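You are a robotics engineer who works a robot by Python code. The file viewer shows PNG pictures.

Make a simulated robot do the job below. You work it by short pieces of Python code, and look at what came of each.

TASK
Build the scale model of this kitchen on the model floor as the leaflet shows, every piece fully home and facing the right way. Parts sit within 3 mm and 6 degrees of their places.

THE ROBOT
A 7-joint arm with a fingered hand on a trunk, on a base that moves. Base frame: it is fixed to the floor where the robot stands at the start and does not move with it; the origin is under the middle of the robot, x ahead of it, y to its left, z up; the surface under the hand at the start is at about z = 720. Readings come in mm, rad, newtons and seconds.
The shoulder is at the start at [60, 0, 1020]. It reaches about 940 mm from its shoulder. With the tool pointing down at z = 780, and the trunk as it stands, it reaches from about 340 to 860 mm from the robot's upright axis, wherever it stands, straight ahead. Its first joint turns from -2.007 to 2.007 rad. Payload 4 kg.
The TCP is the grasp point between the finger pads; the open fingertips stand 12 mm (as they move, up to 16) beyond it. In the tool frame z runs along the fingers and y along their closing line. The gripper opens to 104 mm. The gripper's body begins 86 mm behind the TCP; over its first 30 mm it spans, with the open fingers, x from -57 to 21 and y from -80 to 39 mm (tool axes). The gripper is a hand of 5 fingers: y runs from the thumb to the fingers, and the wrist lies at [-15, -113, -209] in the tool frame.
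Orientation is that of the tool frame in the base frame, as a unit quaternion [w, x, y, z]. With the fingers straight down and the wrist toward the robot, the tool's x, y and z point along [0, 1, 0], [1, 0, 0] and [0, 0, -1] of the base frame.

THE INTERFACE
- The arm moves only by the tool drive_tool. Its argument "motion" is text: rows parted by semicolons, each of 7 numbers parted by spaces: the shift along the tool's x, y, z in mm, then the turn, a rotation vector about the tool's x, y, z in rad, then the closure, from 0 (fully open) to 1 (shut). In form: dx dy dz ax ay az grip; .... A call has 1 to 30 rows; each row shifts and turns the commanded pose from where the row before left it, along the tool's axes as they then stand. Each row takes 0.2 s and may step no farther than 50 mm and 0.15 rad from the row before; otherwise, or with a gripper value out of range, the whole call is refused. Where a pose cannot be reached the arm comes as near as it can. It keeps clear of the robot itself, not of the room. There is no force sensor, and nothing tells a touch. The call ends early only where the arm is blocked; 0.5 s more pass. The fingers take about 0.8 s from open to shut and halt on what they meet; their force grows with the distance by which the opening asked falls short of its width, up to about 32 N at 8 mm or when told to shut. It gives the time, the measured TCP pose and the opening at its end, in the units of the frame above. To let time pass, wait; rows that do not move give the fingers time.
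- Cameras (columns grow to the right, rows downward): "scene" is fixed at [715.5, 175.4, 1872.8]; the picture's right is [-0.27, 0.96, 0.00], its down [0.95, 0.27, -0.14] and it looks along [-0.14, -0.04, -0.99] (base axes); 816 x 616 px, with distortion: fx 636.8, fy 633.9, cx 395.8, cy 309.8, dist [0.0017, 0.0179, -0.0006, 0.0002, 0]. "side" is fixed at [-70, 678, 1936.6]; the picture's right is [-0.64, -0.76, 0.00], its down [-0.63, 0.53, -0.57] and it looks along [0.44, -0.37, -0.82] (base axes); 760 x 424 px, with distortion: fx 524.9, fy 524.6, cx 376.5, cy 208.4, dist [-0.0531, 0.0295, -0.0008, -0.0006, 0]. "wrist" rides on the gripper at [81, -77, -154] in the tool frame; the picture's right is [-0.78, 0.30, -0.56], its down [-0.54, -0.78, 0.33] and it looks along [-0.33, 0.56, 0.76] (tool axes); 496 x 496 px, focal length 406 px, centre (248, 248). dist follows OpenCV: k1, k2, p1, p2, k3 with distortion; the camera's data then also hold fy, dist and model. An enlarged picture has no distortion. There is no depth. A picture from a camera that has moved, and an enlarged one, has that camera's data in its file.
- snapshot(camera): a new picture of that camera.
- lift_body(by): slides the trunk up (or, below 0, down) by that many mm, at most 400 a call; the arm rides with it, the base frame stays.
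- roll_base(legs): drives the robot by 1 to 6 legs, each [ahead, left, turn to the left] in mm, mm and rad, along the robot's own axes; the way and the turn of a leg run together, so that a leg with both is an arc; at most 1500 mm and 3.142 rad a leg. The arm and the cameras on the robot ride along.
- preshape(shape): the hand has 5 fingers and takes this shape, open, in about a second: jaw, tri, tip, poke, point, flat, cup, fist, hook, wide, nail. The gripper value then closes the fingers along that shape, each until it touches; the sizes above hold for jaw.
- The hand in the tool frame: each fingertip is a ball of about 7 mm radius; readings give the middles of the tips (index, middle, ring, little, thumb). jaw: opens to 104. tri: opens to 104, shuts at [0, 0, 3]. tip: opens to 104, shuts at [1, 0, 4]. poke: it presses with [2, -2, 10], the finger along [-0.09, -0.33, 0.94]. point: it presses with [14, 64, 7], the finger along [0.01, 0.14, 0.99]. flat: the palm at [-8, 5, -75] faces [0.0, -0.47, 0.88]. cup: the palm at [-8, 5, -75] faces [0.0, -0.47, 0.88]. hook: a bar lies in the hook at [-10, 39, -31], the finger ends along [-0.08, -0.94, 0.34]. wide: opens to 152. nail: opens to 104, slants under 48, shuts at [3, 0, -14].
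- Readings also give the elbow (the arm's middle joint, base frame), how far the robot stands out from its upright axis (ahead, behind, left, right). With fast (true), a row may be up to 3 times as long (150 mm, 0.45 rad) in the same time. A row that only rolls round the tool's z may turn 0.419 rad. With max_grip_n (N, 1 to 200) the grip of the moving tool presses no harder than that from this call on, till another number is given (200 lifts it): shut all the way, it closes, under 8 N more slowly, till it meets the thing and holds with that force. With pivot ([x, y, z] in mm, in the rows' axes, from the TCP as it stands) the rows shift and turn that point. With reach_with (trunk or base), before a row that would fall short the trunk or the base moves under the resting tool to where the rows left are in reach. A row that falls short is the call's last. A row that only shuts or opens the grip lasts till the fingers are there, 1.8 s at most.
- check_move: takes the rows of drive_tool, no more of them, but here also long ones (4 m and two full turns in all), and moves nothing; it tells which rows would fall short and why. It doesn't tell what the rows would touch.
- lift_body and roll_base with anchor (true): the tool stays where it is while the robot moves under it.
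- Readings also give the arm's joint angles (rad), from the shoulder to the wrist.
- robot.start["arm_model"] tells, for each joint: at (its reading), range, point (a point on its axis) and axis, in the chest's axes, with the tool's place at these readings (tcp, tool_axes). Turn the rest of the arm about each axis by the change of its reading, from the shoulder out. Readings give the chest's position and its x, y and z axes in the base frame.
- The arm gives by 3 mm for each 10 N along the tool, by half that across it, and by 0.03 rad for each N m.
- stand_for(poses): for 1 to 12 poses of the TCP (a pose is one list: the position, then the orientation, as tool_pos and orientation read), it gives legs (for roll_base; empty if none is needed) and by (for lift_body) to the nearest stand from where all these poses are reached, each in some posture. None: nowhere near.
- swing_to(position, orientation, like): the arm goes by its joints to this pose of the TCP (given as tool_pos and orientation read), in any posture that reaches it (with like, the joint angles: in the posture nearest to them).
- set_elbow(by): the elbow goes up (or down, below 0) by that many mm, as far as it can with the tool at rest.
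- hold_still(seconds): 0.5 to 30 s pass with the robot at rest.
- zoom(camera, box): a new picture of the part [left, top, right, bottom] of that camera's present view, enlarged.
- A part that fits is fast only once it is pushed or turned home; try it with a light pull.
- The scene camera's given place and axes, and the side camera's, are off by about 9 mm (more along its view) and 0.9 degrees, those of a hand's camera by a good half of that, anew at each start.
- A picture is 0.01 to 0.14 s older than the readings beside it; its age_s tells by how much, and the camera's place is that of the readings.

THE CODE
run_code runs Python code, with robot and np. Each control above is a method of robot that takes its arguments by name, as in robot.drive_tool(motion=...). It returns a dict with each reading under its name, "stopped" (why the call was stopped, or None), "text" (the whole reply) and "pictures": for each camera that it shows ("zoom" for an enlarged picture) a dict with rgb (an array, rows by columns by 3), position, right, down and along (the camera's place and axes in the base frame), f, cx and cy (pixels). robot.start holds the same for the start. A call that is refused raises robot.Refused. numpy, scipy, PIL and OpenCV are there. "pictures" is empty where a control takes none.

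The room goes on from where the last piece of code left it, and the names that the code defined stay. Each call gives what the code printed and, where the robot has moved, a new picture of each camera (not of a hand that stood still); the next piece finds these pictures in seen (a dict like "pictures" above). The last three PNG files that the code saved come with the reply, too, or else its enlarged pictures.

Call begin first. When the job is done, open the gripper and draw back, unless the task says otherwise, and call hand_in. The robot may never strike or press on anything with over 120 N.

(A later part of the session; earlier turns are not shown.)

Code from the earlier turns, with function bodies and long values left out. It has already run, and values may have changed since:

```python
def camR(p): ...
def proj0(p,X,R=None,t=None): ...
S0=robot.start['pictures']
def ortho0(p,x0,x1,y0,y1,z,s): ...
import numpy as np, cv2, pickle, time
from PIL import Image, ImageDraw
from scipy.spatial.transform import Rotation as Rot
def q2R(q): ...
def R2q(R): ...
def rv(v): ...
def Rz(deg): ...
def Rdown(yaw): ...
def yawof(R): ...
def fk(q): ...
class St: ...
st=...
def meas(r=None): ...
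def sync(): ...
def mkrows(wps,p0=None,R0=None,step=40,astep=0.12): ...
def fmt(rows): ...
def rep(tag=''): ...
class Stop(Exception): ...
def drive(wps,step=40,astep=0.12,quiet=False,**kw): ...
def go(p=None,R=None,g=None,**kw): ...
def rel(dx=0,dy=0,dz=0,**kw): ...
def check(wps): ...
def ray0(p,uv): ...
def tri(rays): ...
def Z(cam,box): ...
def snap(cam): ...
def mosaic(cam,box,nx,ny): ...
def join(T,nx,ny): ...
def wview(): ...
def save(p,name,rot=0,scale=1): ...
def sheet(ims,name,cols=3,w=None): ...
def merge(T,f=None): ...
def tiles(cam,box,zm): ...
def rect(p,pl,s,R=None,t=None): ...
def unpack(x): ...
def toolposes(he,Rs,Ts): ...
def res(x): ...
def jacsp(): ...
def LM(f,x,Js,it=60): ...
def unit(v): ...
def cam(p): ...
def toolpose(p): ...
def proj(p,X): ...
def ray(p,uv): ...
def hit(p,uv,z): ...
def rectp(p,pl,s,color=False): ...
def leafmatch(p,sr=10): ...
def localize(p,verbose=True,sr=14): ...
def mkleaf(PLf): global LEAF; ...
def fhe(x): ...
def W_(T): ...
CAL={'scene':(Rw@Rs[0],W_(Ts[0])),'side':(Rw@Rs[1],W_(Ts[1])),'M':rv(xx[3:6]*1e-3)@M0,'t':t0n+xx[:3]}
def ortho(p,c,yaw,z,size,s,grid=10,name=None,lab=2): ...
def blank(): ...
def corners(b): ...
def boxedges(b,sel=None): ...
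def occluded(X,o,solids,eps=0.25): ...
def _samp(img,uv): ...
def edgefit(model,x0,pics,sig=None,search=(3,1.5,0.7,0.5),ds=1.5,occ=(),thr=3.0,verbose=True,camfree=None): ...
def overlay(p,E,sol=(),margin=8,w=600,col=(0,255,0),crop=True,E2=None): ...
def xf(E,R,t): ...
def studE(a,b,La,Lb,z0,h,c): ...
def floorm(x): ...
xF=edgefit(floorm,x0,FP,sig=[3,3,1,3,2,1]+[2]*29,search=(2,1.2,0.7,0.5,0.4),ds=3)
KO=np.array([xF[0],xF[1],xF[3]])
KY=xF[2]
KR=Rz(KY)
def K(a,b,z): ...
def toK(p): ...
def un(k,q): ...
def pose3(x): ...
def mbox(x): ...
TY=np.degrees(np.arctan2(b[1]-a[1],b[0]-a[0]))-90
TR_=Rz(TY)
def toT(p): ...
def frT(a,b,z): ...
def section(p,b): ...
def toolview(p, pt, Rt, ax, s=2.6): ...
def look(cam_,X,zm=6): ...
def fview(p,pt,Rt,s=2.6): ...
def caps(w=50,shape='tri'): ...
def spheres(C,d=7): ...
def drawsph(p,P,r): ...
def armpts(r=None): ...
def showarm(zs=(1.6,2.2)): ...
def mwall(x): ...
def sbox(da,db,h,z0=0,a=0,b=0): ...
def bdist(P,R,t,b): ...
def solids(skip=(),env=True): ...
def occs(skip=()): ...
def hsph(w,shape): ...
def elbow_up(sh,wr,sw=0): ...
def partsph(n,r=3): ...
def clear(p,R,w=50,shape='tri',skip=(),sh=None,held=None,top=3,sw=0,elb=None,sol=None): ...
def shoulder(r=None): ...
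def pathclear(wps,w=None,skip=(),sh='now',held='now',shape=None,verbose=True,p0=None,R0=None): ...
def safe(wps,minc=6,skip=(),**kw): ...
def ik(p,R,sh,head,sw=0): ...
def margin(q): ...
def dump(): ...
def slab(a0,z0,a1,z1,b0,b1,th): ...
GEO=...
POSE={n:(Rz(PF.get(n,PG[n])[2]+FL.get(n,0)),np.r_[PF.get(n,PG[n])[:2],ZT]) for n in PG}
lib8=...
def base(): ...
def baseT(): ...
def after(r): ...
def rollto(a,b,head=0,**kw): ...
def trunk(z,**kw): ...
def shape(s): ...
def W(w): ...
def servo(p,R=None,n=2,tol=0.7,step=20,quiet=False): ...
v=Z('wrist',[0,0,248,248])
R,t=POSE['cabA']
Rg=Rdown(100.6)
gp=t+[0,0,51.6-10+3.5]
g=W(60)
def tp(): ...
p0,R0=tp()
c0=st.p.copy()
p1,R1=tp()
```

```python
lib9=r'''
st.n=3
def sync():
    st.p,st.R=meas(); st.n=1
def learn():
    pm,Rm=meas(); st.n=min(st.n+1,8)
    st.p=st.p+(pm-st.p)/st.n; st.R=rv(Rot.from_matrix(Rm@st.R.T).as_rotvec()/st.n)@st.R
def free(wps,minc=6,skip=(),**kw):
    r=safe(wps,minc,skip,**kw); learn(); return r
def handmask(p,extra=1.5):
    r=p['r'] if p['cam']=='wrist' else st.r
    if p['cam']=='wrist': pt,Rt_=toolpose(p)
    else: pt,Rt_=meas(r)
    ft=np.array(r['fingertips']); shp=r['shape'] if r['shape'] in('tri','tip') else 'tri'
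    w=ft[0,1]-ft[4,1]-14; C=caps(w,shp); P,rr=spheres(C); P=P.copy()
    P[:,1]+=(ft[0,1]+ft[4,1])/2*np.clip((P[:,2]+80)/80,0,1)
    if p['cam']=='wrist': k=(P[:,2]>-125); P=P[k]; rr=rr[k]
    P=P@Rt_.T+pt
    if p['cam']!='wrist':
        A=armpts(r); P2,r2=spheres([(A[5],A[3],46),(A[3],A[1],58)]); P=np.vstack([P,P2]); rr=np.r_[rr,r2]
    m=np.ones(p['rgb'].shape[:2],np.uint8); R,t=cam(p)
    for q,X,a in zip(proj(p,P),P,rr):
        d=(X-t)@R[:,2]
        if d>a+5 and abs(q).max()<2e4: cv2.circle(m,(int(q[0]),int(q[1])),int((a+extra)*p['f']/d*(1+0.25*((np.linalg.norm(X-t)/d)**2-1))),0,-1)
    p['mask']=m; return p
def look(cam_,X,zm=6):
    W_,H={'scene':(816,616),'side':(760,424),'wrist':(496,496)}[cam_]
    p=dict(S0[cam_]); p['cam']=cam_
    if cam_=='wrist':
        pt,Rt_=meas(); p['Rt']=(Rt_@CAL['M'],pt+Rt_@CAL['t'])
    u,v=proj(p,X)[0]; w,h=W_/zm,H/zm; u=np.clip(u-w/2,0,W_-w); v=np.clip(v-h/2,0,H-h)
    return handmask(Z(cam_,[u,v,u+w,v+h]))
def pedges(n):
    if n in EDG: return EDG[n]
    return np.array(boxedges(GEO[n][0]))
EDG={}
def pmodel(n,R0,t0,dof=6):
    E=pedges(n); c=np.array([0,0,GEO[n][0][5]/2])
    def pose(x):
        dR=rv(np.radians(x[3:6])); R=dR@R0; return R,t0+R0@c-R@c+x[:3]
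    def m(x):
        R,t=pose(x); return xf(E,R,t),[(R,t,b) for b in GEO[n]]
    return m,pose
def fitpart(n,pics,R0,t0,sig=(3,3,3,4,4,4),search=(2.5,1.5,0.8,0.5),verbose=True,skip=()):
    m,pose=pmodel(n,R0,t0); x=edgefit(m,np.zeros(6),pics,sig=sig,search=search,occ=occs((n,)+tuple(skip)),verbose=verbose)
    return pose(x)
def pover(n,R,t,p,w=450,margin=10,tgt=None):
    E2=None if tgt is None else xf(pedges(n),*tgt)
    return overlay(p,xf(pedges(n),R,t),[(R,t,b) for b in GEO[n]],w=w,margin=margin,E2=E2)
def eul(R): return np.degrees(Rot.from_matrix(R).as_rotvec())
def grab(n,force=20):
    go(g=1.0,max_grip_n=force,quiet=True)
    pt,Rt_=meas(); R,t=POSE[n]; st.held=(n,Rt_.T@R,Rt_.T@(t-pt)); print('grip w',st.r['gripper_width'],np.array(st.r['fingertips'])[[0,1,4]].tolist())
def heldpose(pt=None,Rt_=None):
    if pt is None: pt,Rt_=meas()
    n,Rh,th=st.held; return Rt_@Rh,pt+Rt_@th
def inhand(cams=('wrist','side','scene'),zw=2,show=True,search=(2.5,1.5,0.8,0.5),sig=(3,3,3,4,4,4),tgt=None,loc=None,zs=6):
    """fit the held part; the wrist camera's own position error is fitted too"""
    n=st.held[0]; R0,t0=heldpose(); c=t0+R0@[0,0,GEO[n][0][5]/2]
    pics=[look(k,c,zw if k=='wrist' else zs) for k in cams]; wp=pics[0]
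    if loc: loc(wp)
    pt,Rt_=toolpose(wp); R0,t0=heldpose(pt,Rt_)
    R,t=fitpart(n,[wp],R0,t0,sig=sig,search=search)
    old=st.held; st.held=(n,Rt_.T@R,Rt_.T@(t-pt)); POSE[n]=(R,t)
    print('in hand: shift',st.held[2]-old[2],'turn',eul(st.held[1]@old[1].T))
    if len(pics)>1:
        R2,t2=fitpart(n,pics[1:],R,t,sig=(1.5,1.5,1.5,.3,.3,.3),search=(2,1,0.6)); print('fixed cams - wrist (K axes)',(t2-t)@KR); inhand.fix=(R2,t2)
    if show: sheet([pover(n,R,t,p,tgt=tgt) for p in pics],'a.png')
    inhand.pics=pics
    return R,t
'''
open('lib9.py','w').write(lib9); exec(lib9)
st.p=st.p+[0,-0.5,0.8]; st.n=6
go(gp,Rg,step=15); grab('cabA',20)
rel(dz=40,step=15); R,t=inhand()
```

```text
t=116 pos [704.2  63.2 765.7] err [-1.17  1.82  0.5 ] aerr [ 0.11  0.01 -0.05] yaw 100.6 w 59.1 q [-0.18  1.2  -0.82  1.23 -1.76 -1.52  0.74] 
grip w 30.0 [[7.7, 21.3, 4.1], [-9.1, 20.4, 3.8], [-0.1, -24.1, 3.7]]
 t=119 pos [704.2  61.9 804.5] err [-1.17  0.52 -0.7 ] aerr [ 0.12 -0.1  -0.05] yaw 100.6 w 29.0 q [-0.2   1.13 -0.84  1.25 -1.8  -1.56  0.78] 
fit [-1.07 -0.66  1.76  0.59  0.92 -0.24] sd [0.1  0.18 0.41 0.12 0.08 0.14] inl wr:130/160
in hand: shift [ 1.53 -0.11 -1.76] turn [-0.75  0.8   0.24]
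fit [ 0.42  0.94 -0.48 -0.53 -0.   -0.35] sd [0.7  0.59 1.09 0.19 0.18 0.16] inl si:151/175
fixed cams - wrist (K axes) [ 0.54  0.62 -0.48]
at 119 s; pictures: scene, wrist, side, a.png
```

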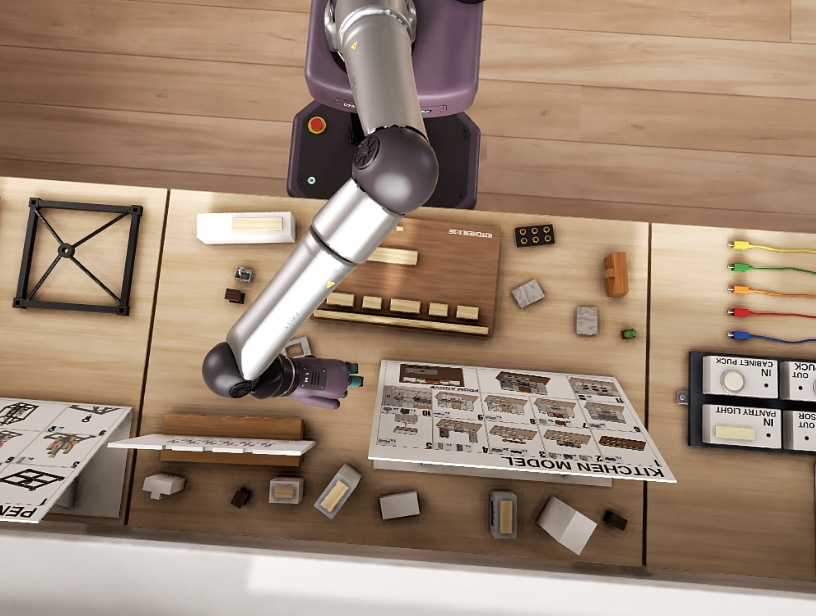

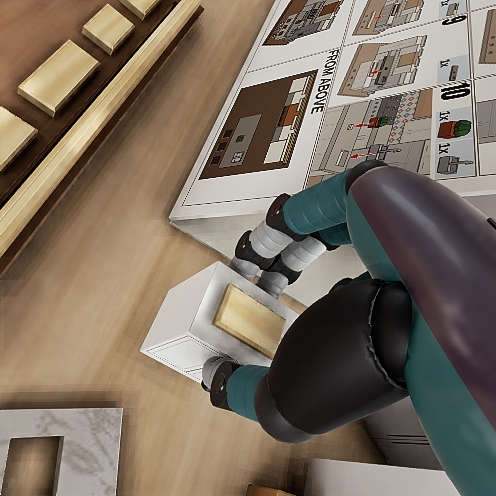

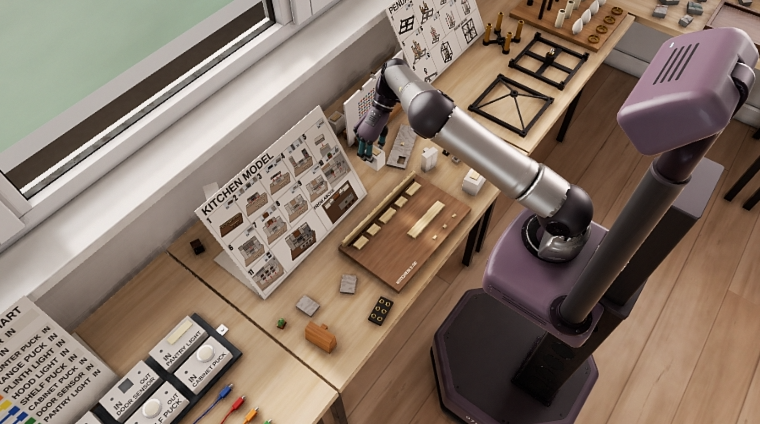

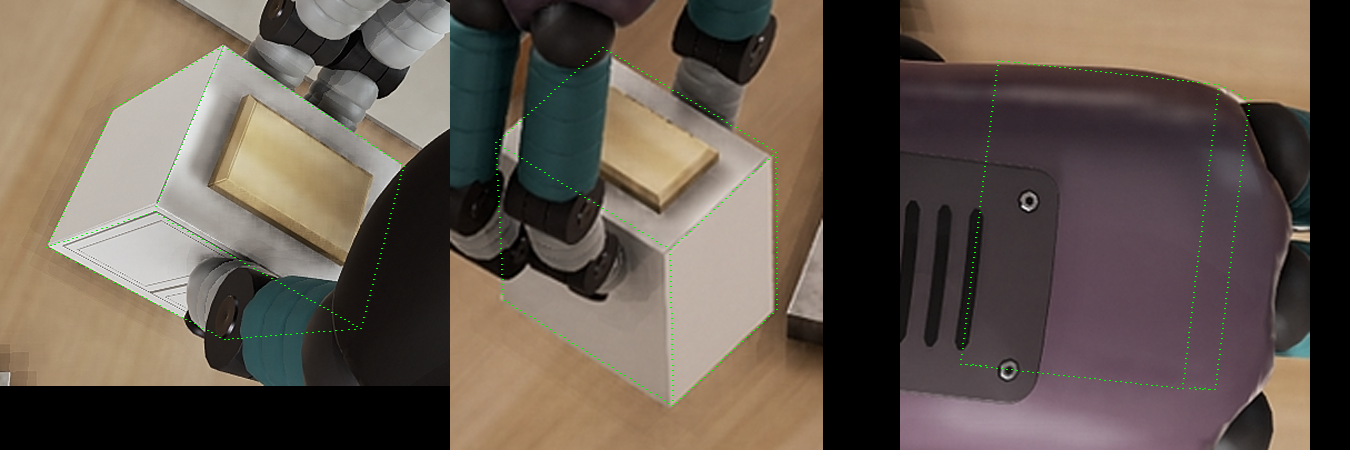

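```python
lib10=r'''
def _floorE():
    x=xF; E=[];B=[]
    S=[(0,x[6],x[7],x[8]),(0,x[9],x[7],x[10]),(0,0,x[7],x[11]),(0,x[12],x[7],x[10]),(0,x[13],x[7],x[14]),(x[15],x[16],x[17],x[18])]+[(x[19],x[20+k],x[23],x[24]) for k in range(3)]
    for s_ in S:
        b=[s_[0]-s_[2]/2,s_[0]+s_[2]/2,s_[1]-s_[3]/2,s_[1]+s_[3]/2,0,x[4]]; E+=boxedges(b); B.append(b)
    fb=[x[25],x[26],x[27],x[28],-18,0]; E+=boxedges(fb,'top'); B.append(fb)
    return np.array(E),B
FE,FB=_floorE(); PLACED=[]
def refE(extra=()):
    E=[xf(FE,KR,KO)]; 
    for n in list(PLACED)+list(extra):
        if not(st.held and st.held[0]==n): E.append(xf(pedges(n),*POSE[n]))
    return np.concatenate(E)
def locfloor(p,extra=(),verbose=True):
    p.pop('Rt',None); R0,t0=cam(p); E=refE(extra); sol=[(KR,KO,b) for b in FB]; c=toolpose(p)[0]
    oc=occs((st.held[0],) if st.held else ())
    if st.held:
        Rh,th=heldpose(*toolpose(p)); oc+=[(Rh,th,[b[0]-2,b[1]+2,b[2]-2,b[3]+2,b[4]-2,b[5]+2]) for b in GEO[st.held[0]]]
    def m(x):
        R=rv(x[3:]*1e-3); t=c-R@c+x[:3]; return E@R.T+t,[(R@a,R@b+t,bb) for a,b,bb in sol+oc]
    x=edgefit(m,np.zeros(6),[p],sig=[1,1,1,1.5,1.5,1.5],search=(2,1,0.6),ds=3,verbose=False)
    if verbose: print('locfloor',x,'inl %.2f of %d'%(edgefit.inl[0],edgefit.obs[0][5] if edgefit.obs[0] else 0),'sd',edgefit.sd[:3])
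    R=rv(x[3:]*1e-3); t=c-R@c+x[:3]; p['Rt']=(R.T@R0,R.T@(t0-t))
def wristpics(c,zw=2.2,loc=True,extra=()):
    wide=handmask(Z('wrist',[0,40,400,440]) if False else snap('wrist'))
    near=look('wrist',c,zw)
    if loc: locfloor(wide,extra); near['Rt']=wide['Rt']
    return wide,near
def measure(tgt,cams=('side','scene'),zw=2.2,show=True,search=(2,1.2,0.7,0.5),sig=(2,2,2,3,3,3),extra=(),zs=6,margin=10,n=None):
    held=n is None; n=n or st.held[0]
    R0,t0=heldpose() if held else POSE[n]; c=t0+R0@[0,0,GEO[n][0][5]/2]
    wide,wp=wristpics(c,zw,extra=extra); pics=[wp]+[look(k,c,zs) for k in cams]
    pt,Rt_=toolpose(wp)
    if held: R0,t0=heldpose(pt,Rt_)
    R,t=fitpart(n,pics,R0,t0,sig=sig,search=search); POSE[n]=(R,t)
    if held: st.held=(n,Rt_.T@R,Rt_.T@(t-pt))
    measure.e=(t-tgt[1])@KR; measure.a=eul(R@tgt[0].T)@KR; measure.tool=(pt,Rt_); measure.pics=pics
    print(n,'off (a,b,z)',measure.e,'deg',measure.a,'tool-cmd',(pt-st.p)@KR)
    if show: sheet([pover(n,R,t,p,margin=margin) for p,i in zip(pics,edgefit.inl) if i>0 or p['cam']=='wrist'],'a.png')
    return R,t
def toolfor(tgt,off=(0,0,0)):
    n,Rh,th=st.held; R=tgt[0]@Rh.T; return tgt[1]+KR@np.array(off,float)-R@th,R
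def TG(a,b,z,yaw=0): return (Rz(KY+yaw),K(a,b,z))
'''
open('lib10.py','w').write(lib10); exec(lib10)
tgt=TG(0,-60,0); p,R=toolfor(tgt,(0,0,14)); 
free([(st.p+[0,0,50],st.R,1),(p+[0,0,70],R,1)]); free([(p,R,1)],minc=2,step=20)
measure(tgt);
```

```text
clear [(30.8, 'leaflet/hand'), (46.4, 'itop/held'), (48.3, 'table/held'), (55.5, 'floor/held')]
 t=123 pos [564.3  85.6 866.5] err [ 0.58 -0.01  1.  ] aerr [ 0.22 -0.05  0.12] yaw 10.7 w 29.0 q [-1.12  0.65 -1.28  2.25 -1.44 -0.51  1.77] 
clear [(6.0, 'floor/held'), (32.0, 'table/held'), (86.3, 'leaflet/held')]
 t=124 pos [564.7  85.7 795.8] err [0.98 0.09 0.3 ] aerr [0.2  0.11 0.12] yaw 10.7 w 27.6 q [-1.    0.9  -1.13  2.26 -1.02 -0.65  1.51] 
locfloor [-0.84 -0.05  0.24  0.41  0.24 -0.15] inl 0.90 of 115 sd [0.13 0.12 0.29]
fit [ 0.42 -0.58 -1.9  -0.61  0.03  1.5 ] sd [0.08 0.05 0.18 0.07 0.09 0.1 ] inl wr:135/159 si:79/125 sc:34/107
cabA off (a,b,z) [ 1.12 -1.8  12.08] deg [-0.48  0.09  1.62] tool-cmd [ 0.72 -0.95 -0.06]
at 124 s; pictures: scene, wrist, side, a.png
```

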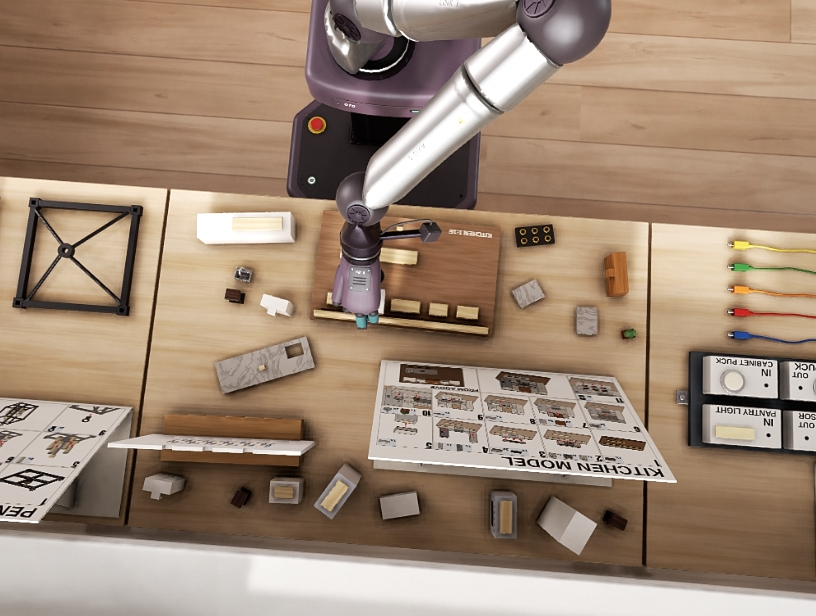

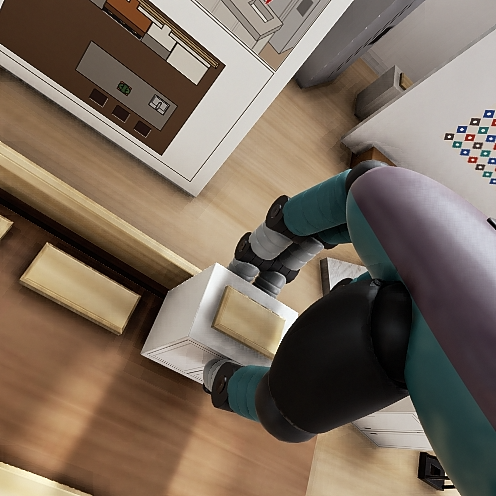

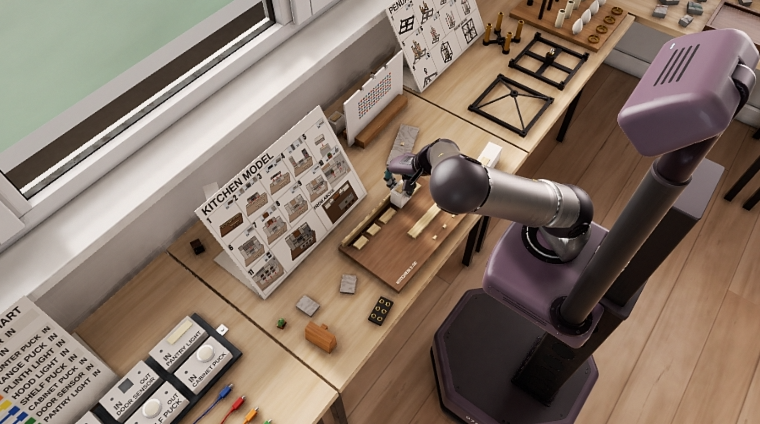

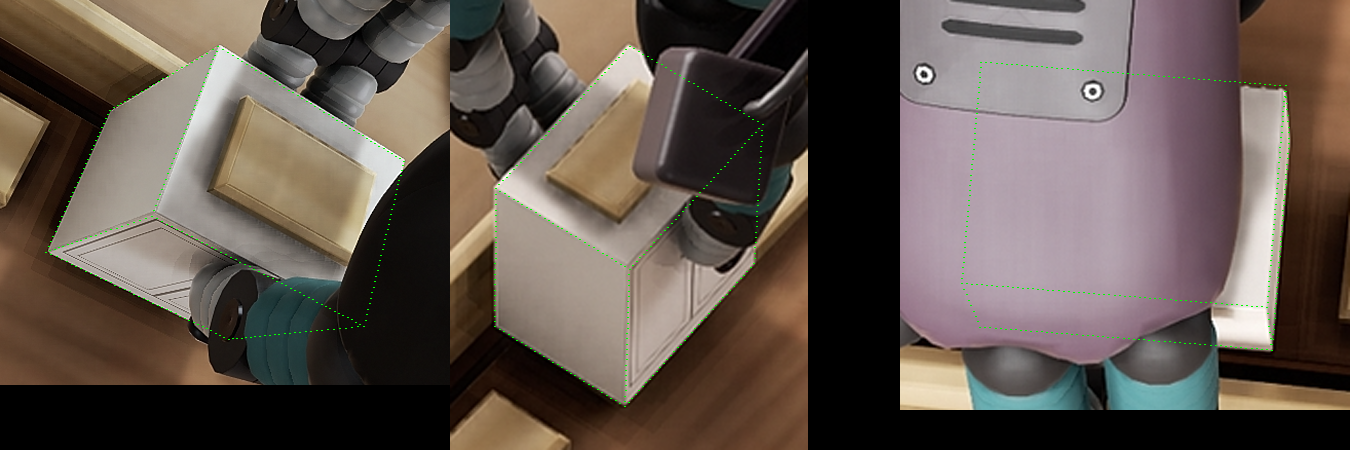

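```python
lib11=r'''
def align(tgt,h,gain=0.6,off=(0,0),**kw):
    pt,Rt_=measure.tool
    st.p=st.p+gain*(pt-st.p); st.R=rv(Rot.from_matrix(Rt_@st.R.T).as_rotvec()*0.9)@st.R
    p,R=toolfor(tgt,(off[0],off[1],h)); go(p,R,quiet=True,step=kw.pop('step',10),**kw)
    print('w',st.r['gripper_width'],np.array(st.r['fingertips'])[[0,1,4]].tolist())
'''
open('lib11.py','w').write(lib11); exec(lib11)
align(tgt,10); measure(tgt,show=False);
align(tgt,9,gain=0.4); measure(tgt);
```

```text
w 27.6 [[8.8, 19.5, 4.1], [-8.2, 19.9, 3.3], [-0.8, -24.5, 3.7]]
locfloor [-0.65  0.28 -0.67  0.19  0.17  0.03] inl 0.92 of 114 sd [0.13 0.11 0.3 ]
fit [ 0.12 -0.06 -0.45  0.1   0.14  0.02] sd [0.07 0.04 0.17 0.07 0.1  0.1 ] inl wr:135/159 si:95/123 sc:41/110
cabA off (a,b,z) [0.25 0.92 9.61] deg [-0.02 -0.06 -0.06] tool-cmd [0.06 1.05 0.06]
w 27.6 [[8.8, 19.5, 4.1], [-8.2, 19.9, 3.3], [0.7, -24.4, 2.6]]
locfloor [0.39 0.13 0.16 0.24 0.06 0.07] inl 0.93 of 115 sd [0.13 0.11 0.29]
fit [-0.21  0.66  0.49 -0.17  0.04 -1.75] sd [0.08 0.04 0.15 0.06 0.14 0.09] inl wr:139/161 si:92/128 sc:51/124
cabA off (a,b,z) [-0.01  1.17  9.45] deg [-0.18 -0.14 -1.79] tool-cmd [-0.06  0.57 -0.03]
at 126 s; pictures: scene, wrist, side, a.png
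```

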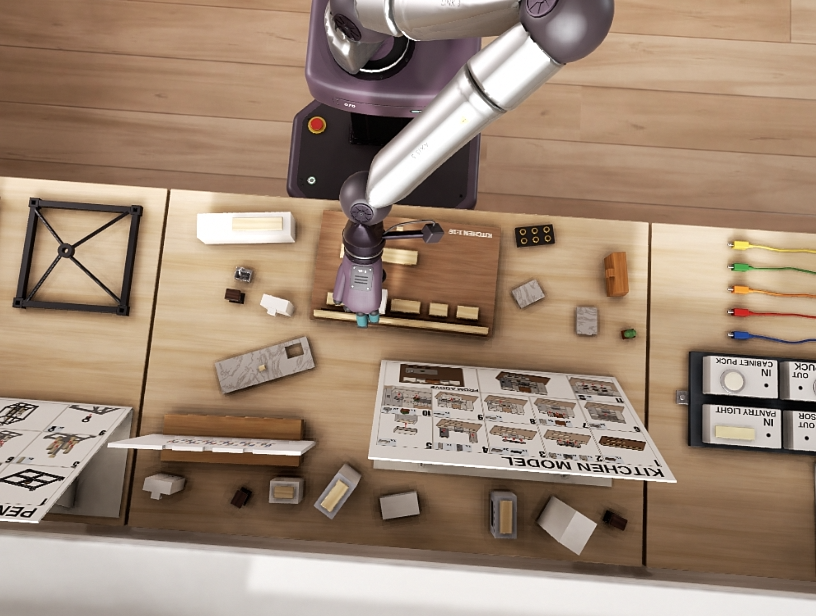

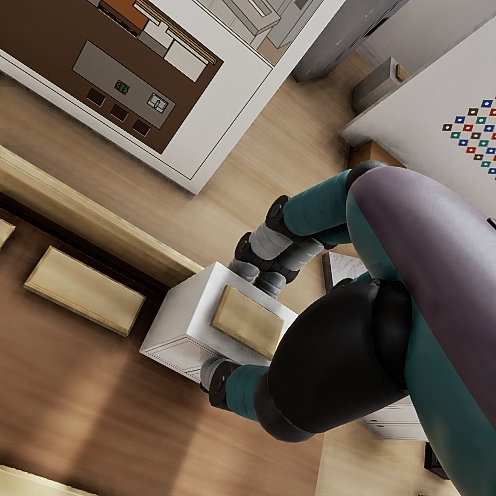

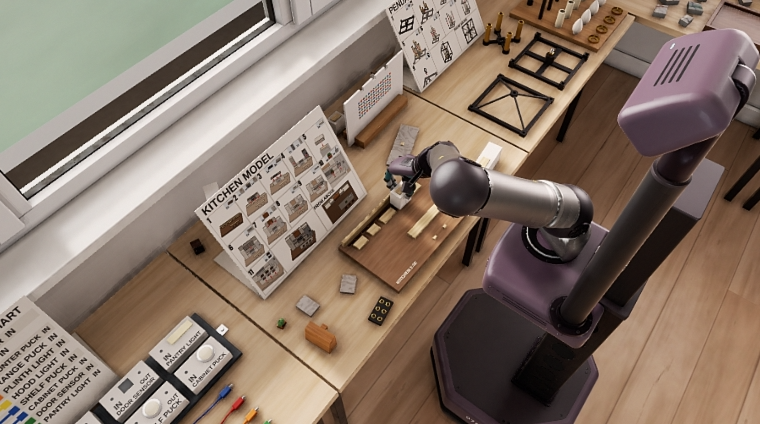

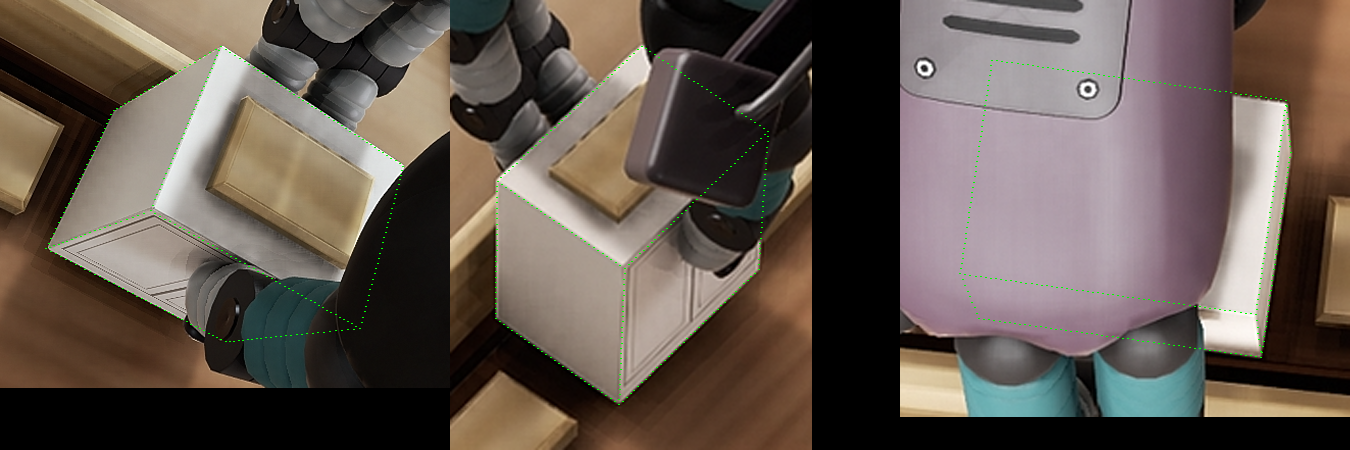

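```python
align(tgt,6,gain=0.4); go(toolfor(tgt,(0,0,0.5))[0],step=2.5,quiet=True); measure(tgt);
```

```text
w 27.6 [[8.8, 19.5, 4.1], [-8.2, 19.9, 3.3], [0.7, -24.4, 2.6]]
locfloor [ 0.15  0.81 -0.48  0.41  0.1  -0.23] inl 0.90 of 116 sd [0.11 0.11 0.27]
fit [ 0.13 -0.01  0.02 -0.04 -0.14  0.11] sd [0.07 0.03 0.14 0.06 0.13 0.08] inl wr:141/160 si:100/135 sc:54/123
cabA off (a,b,z) [-0.3  -0.26  0.47] deg [0.23 0.08 0.06] tool-cmd [-0.32 -0.44 -0.05]
at 128 s; pictures: scene, wrist, side, a.png
```

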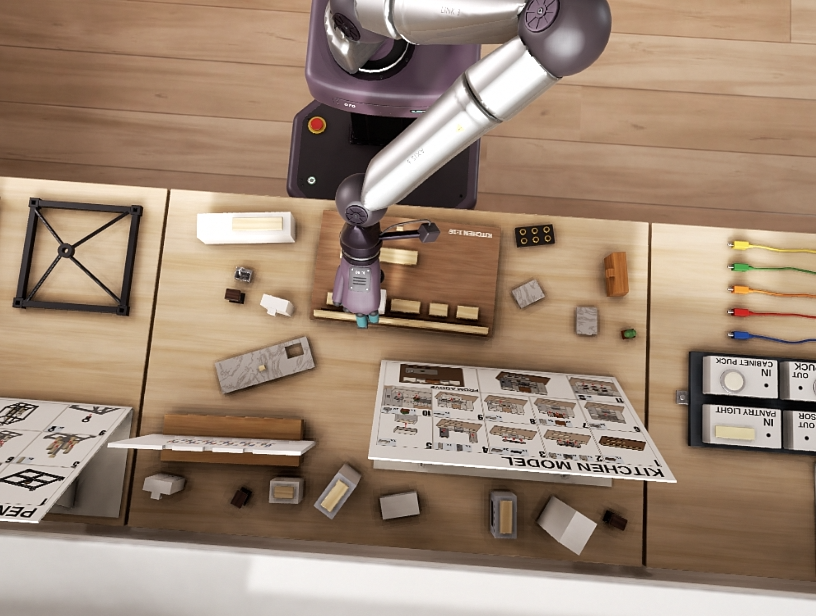

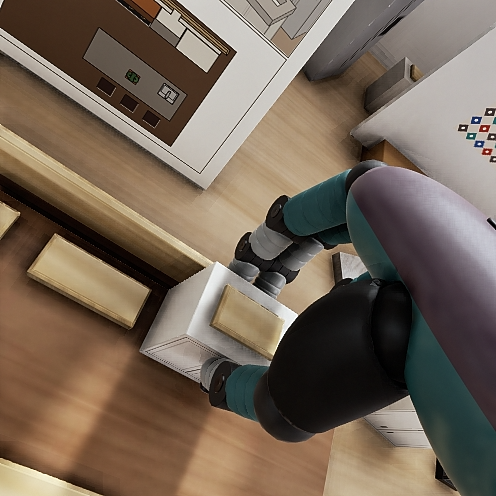

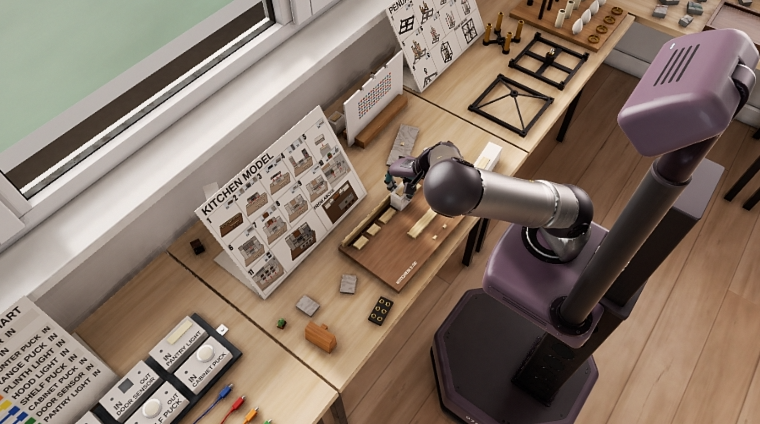

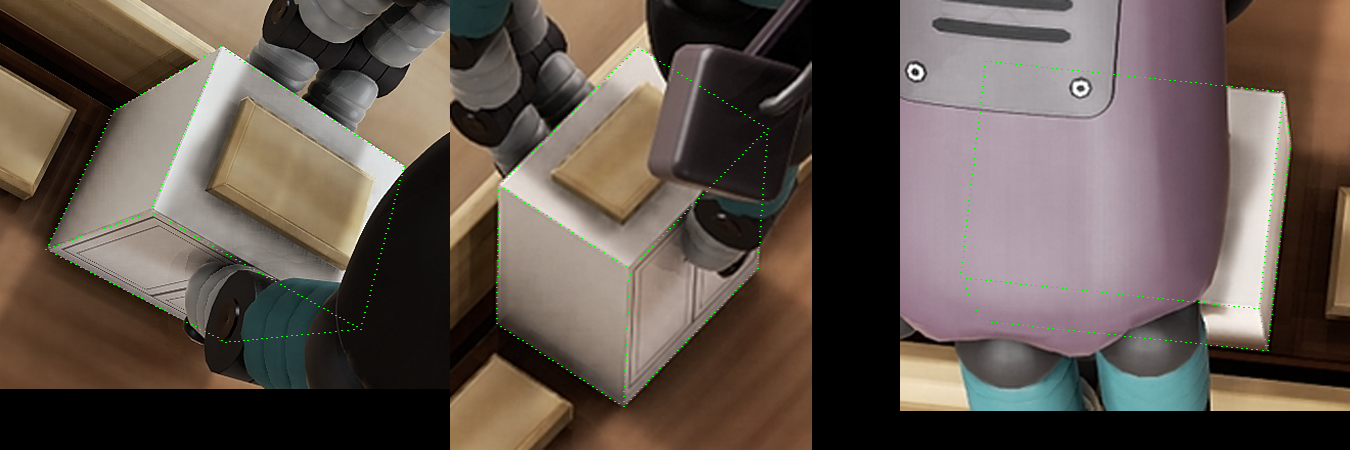

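```python
p0=st.p.copy()
rel(dz=-5,step=2.5,quiet=True); measure(tgt,show=False)
go(p0+[0,0,2],step=3,quiet=True); measure(tgt,show=False); blank()
```

```text
locfloor [-0.15 -1.26  0.65  0.32  0.16 -0.05] inl 0.93 of 116 sd [0.11 0.11 0.23]
fit [ 1.03 -0.5  -0.19 -0.65 -1.08  1.77] sd [0.23 0.1  0.27 0.2  0.31 0.16] inl wr:94/114 si:48/87 sc:12/95
cabA off (a,b,z) [ 1.04 -1.16 -0.57] deg [-0.67 -1.07  1.83] tool-cmd [-0.5  -0.23  4.09]
locfloor [ 0.01 -0.16  0.16  0.37  0.12 -0.18] inl 0.92 of 121 sd [0.11 0.11 0.27]
fit [-0.81  0.37 -0.01  0.32  0.79 -1.62] sd [0.08 0.04 0.17 0.06 0.13 0.09] inl wr:144/160 si:112/142 sc:49/122
cabA off (a,b,z) [-0.34  0.25  1.36] deg [-0.21 -0.31  0.18] tool-cmd [-0.78  0.47 -0.97]
at 130 s; pictures: scene, wrist, side
```

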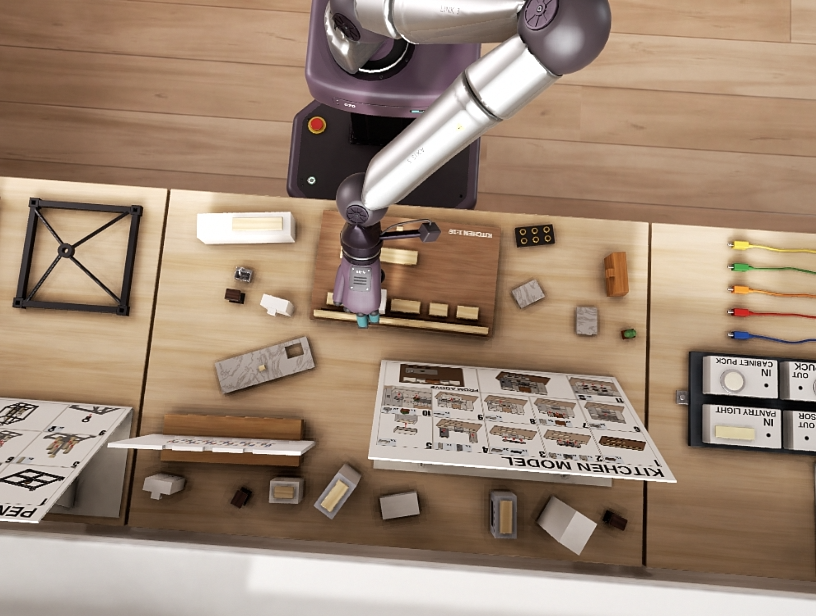

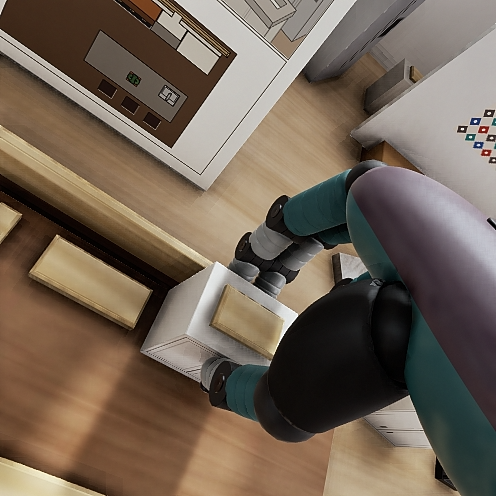

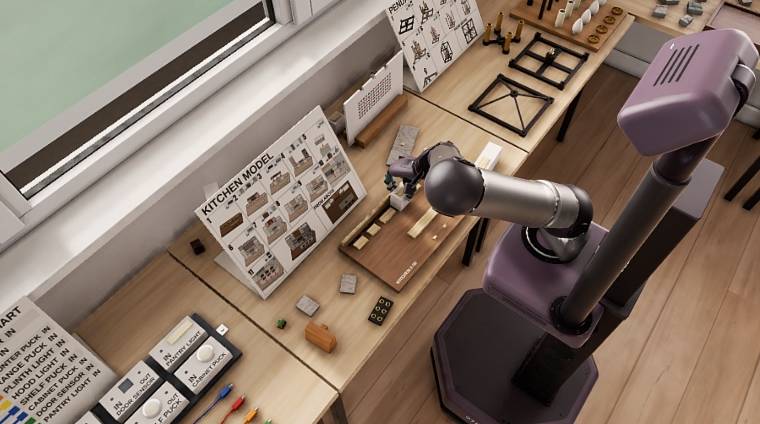

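```python
lib12=r'''
def occs(skip=()): 
    def sh(b): 
        e=[min(1.0,(b[1]-b[0])/4),min(1.0,(b[3]-b[2])/4),min(1.5,(b[5]-b[4])/4)]
        return [b[0]+e[0],b[1]-e[0],b[2]+e[1],b[3]-e[1],b[4]+e[2],b[5]-e[2]]
    return [(s[1],s[2],sh(s[3])) for s in solids(tuple(skip)+('table','room','sill','frame'))]
'''
open('lib12.py','w').write(lib12); exec(lib12)
go(p0+[0,0,-9],step=2.5,quiet=True); print(st.r['fingertips'],st.r['gripper_width']); measure(tgt); im=np.array(Image.open('a.png'))
go(p0+[0,0,3],step=3,quiet=True); measure(tgt); sheet([im,np.array(Image.open('a.png'))],'a.png',1)
```

```text
[[9.1, 19.7, 3.8], [-9.7, 20.2, 4.3], [-24.8, -3.7, -65.0], [-36.9, -6.4, -69.9], [0.0, -24.9, 3.1]] 27.6
locfloor [ 0.78 -0.02 -0.3   0.49  0.05 -0.17] inl 0.95 of 120 sd [0.11 0.1  0.24]
fit [-0.18 -0.69  2.86  0.13  0.33 -0.05] sd [0.08 0.04 0.15 0.06 0.13 0.09] inl wr:142/156 si:103/125 sc:50/121
cabA off (a,b,z) [-0.27  0.23  0.02] deg [ 0.01 -0.1   0.1 ] tool-cmd [-0.35  0.99  5.84]
locfloor [ 0.27 -1.95 -0.21  0.21  0.1  -0.43] inl 0.91 of 122 sd [0.11 0.11 0.26]
fit [ 0.3   0.26 -1.21  1.11 -0.2   0.02] sd [0.08 0.04 0.19 0.07 0.08 0.11] inl wr:131/159 si:88/122 sc:42/109
cabA off (a,b,z) [-0.18  0.17  4.76] deg [ 0.99 -0.35  0.11] tool-cmd [-0.67  0.3  -0.23]
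at 132 s; pictures: scene, wrist, side, a.png
```

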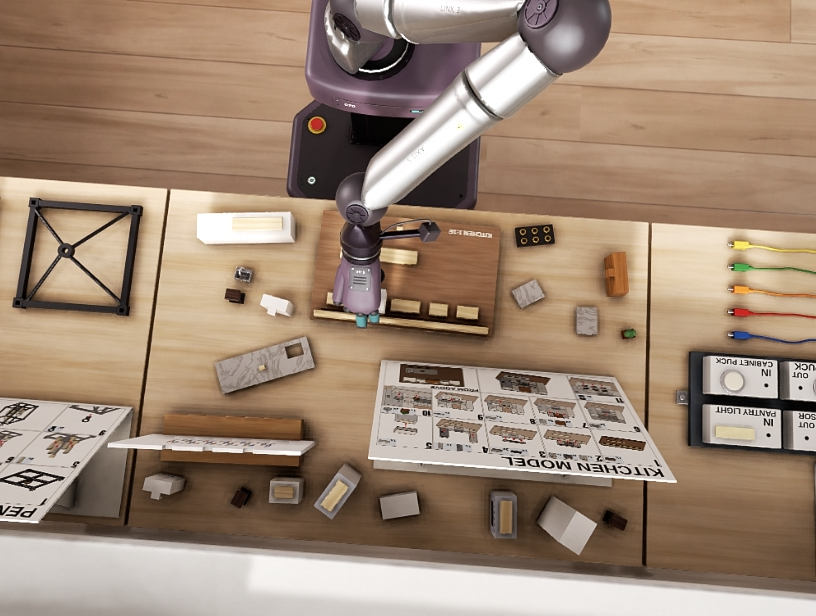

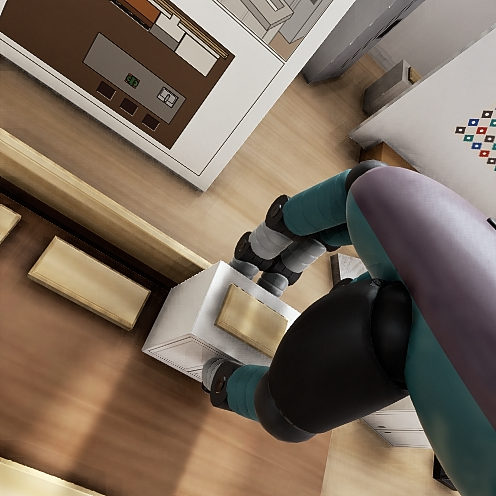

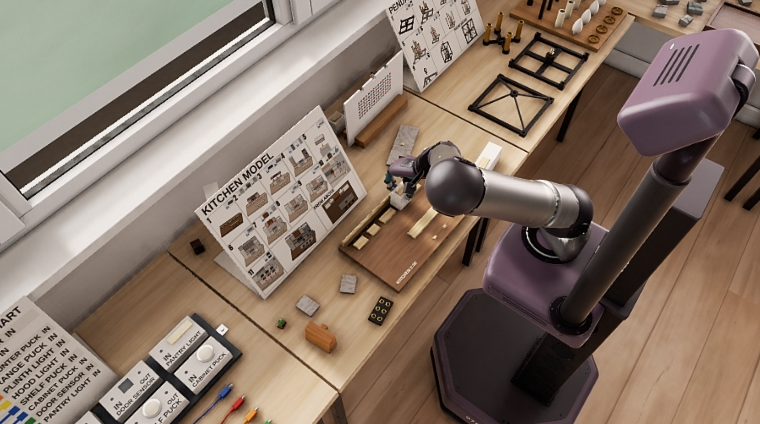

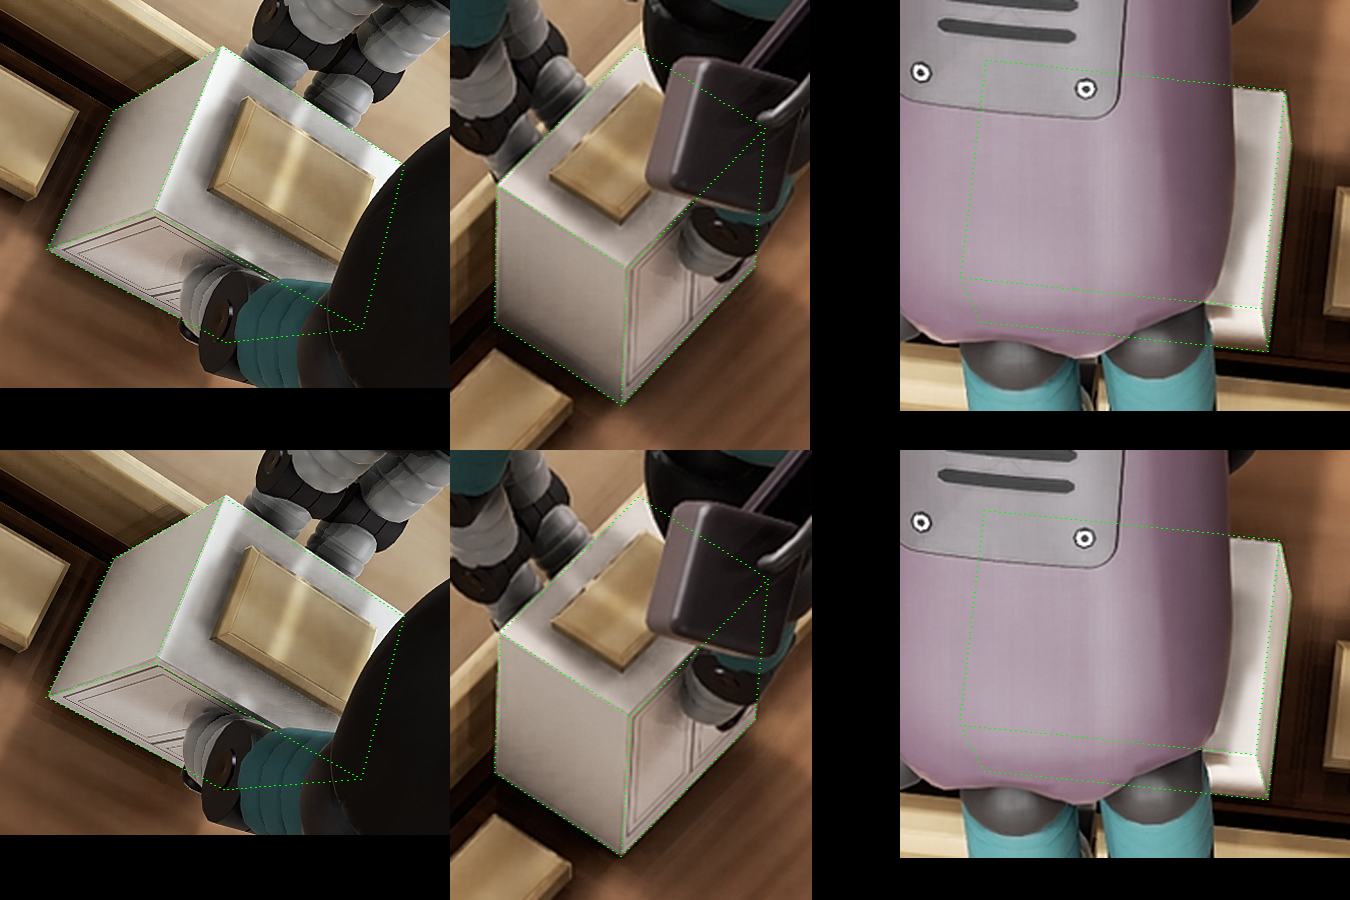

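```python
lib13=r'''
def release(w,up=40,step=15):
    n=st.held[0]; go(g=W(w),quiet=True); st.held=None
    if n not in PLACED and n in TGT and np.linalg.norm(POSE[n][1]-TGT[n][1])<6: PLACED.append(n)
    if up: rel(dz=up,step=step,quiet=True)
    return n
def checkpart(n,cams=('side','scene'),show=True,start=None,**kw):
    R0,t0=start or POSE[n]; c=t0+R0@[0,0,GEO[n][0][5]/2]; pics=[look(k,c,6) for k in cams]
    R,t=fitpart(n,pics,R0,t0,**kw); POSE[n]=(R,t)
    if n in TGT: print(n,'off',(t-TGT[n][1])@KR,'deg',eul(R@TGT[n][0].T)@KR)
    print(n,'T',toT(t),'yaw',np.degrees(np.arctan2(R[1,0],R[0,0])).round(1),'tilt',np.degrees(np.arccos(min(1,R[2,2]))).round(1))
    if show: sheet([pover(n,R,t,p) for p in pics],'a.png')
    return pics
'''
open('lib13.py','w').write(lib13); exec(lib13)
TGT={'cabA':TG(0,-60,0),'range':TG(0,0,0),'cabB':TG(0,60,0),'pantry':TG(0,112.55,0),'fridge':TG(0,-117.5,0),'ofc':TG(0,-117.5,134.3),'cook':TG(0,0,51.6)}
go(toolfor(tgt,(0,0,-4))[0],step=3,quiet=True); rel(dz=3,quiet=True)
release(56,60); POSE['cabA']=TGT['cabA']
free([([560,-60,960],Rdown(40),st.g)]); checkpart('cabA');
```

```text
clear [(47.3, 'cabA/hand'), (72.6, 'floor/hand'), (108.5, 'leaflet/hand'), (121.4, 'up1/hand')]
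 t=139 pos [561.  -58.8 958.3] err [ 1.   1.2 -1.7] aerr [-0.06  0.15  0.2 ] yaw 40.2 w 57.1 q [-0.58  0.45 -1.39  2.04 -1.92 -1.16  1.29] 
fit [-0.34  0.17  0.27  0.15  0.09 -0.1 ] sd [0.03 0.04 0.09 0.08 0.08 0.09] inl si:254/267 sc:131/269
cabA off [-0.33  0.3   0.27] deg [ 0.17  0.06 -0.1 ]
cabA T [565.97 -36.52 738.36] yaw 10.3 tilt 0.2
at 139 s; pictures: scene, wrist, side, a.png
```

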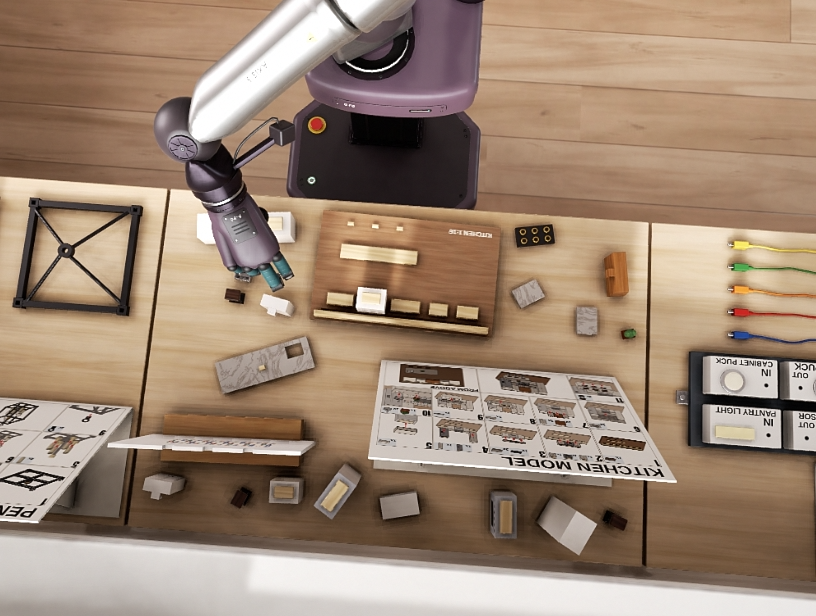

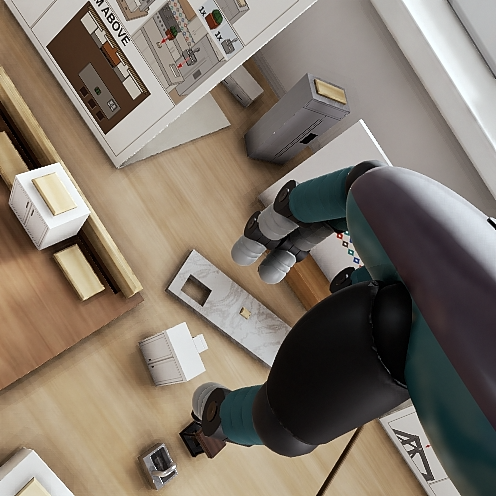

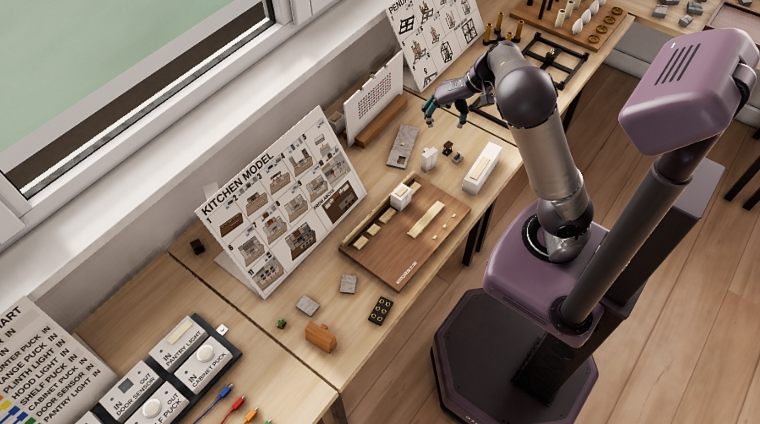

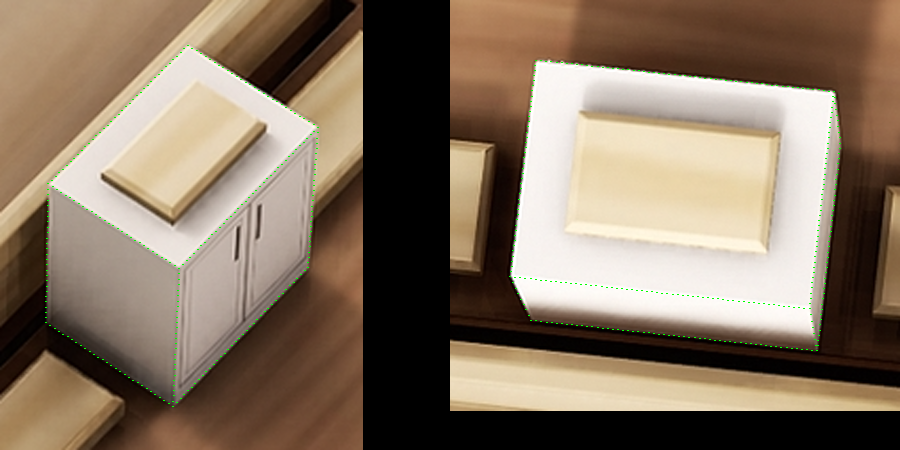

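```python
wv=join(mosaic('wrist',[248,0,496,248],1,1),1,1); s1=Z('scene',[330,520,466,616]); s2=Z('side',[150,100,330,200])
def sect(p,bs,s=4):
    acc=0;n=0
    for b in bs:
        g,m=rectp(p,(frT(1120,b,1040),-TR_[:,0],np.array([0,0,-1.]),240,200),s); m=cv2.erode(m,np.ones((9,9),np.uint8))
        g=cv2.GaussianBlur(g.astype(np.float32),(0,0),1.2); acc=acc+np.hypot(cv2.Sobel(g,cv2.CV_32F,1,0),cv2.Sobel(g,cv2.CV_32F,0,1))*m; n=n+m.astype(float)
    return np.clip(acc/np.maximum(n,1)*14,0,255)
im=np.stack([sect(wv,range(-200,-50,15)),sect(s1,range(0,120,12)),sect(s2,range(150,400,20))],2).astype(np.uint8)
im=Image.fromarray(im); d=ImageDraw.Draw(im,'RGBA')
for A in range(880,1121,20): d.line([((1120-A)*4,0),((1120-A)*4,800)],fill=(255,255,255,70)); d.text(((1120-A)*4+2,2),str(A),fill=(255,255,0))
for z in range(840,1041,20): d.line([(0,(1040-z)*4),(960,(1040-z)*4)],fill=(255,255,255,70)); d.text((2,(1040-z)*4),str(z),fill=(255,255,0))
im.save('a.png'); sheet([wv,s1,s2],'b.png',3,450)
```

```text
at 139 s; pictures: a.png, b.png
```

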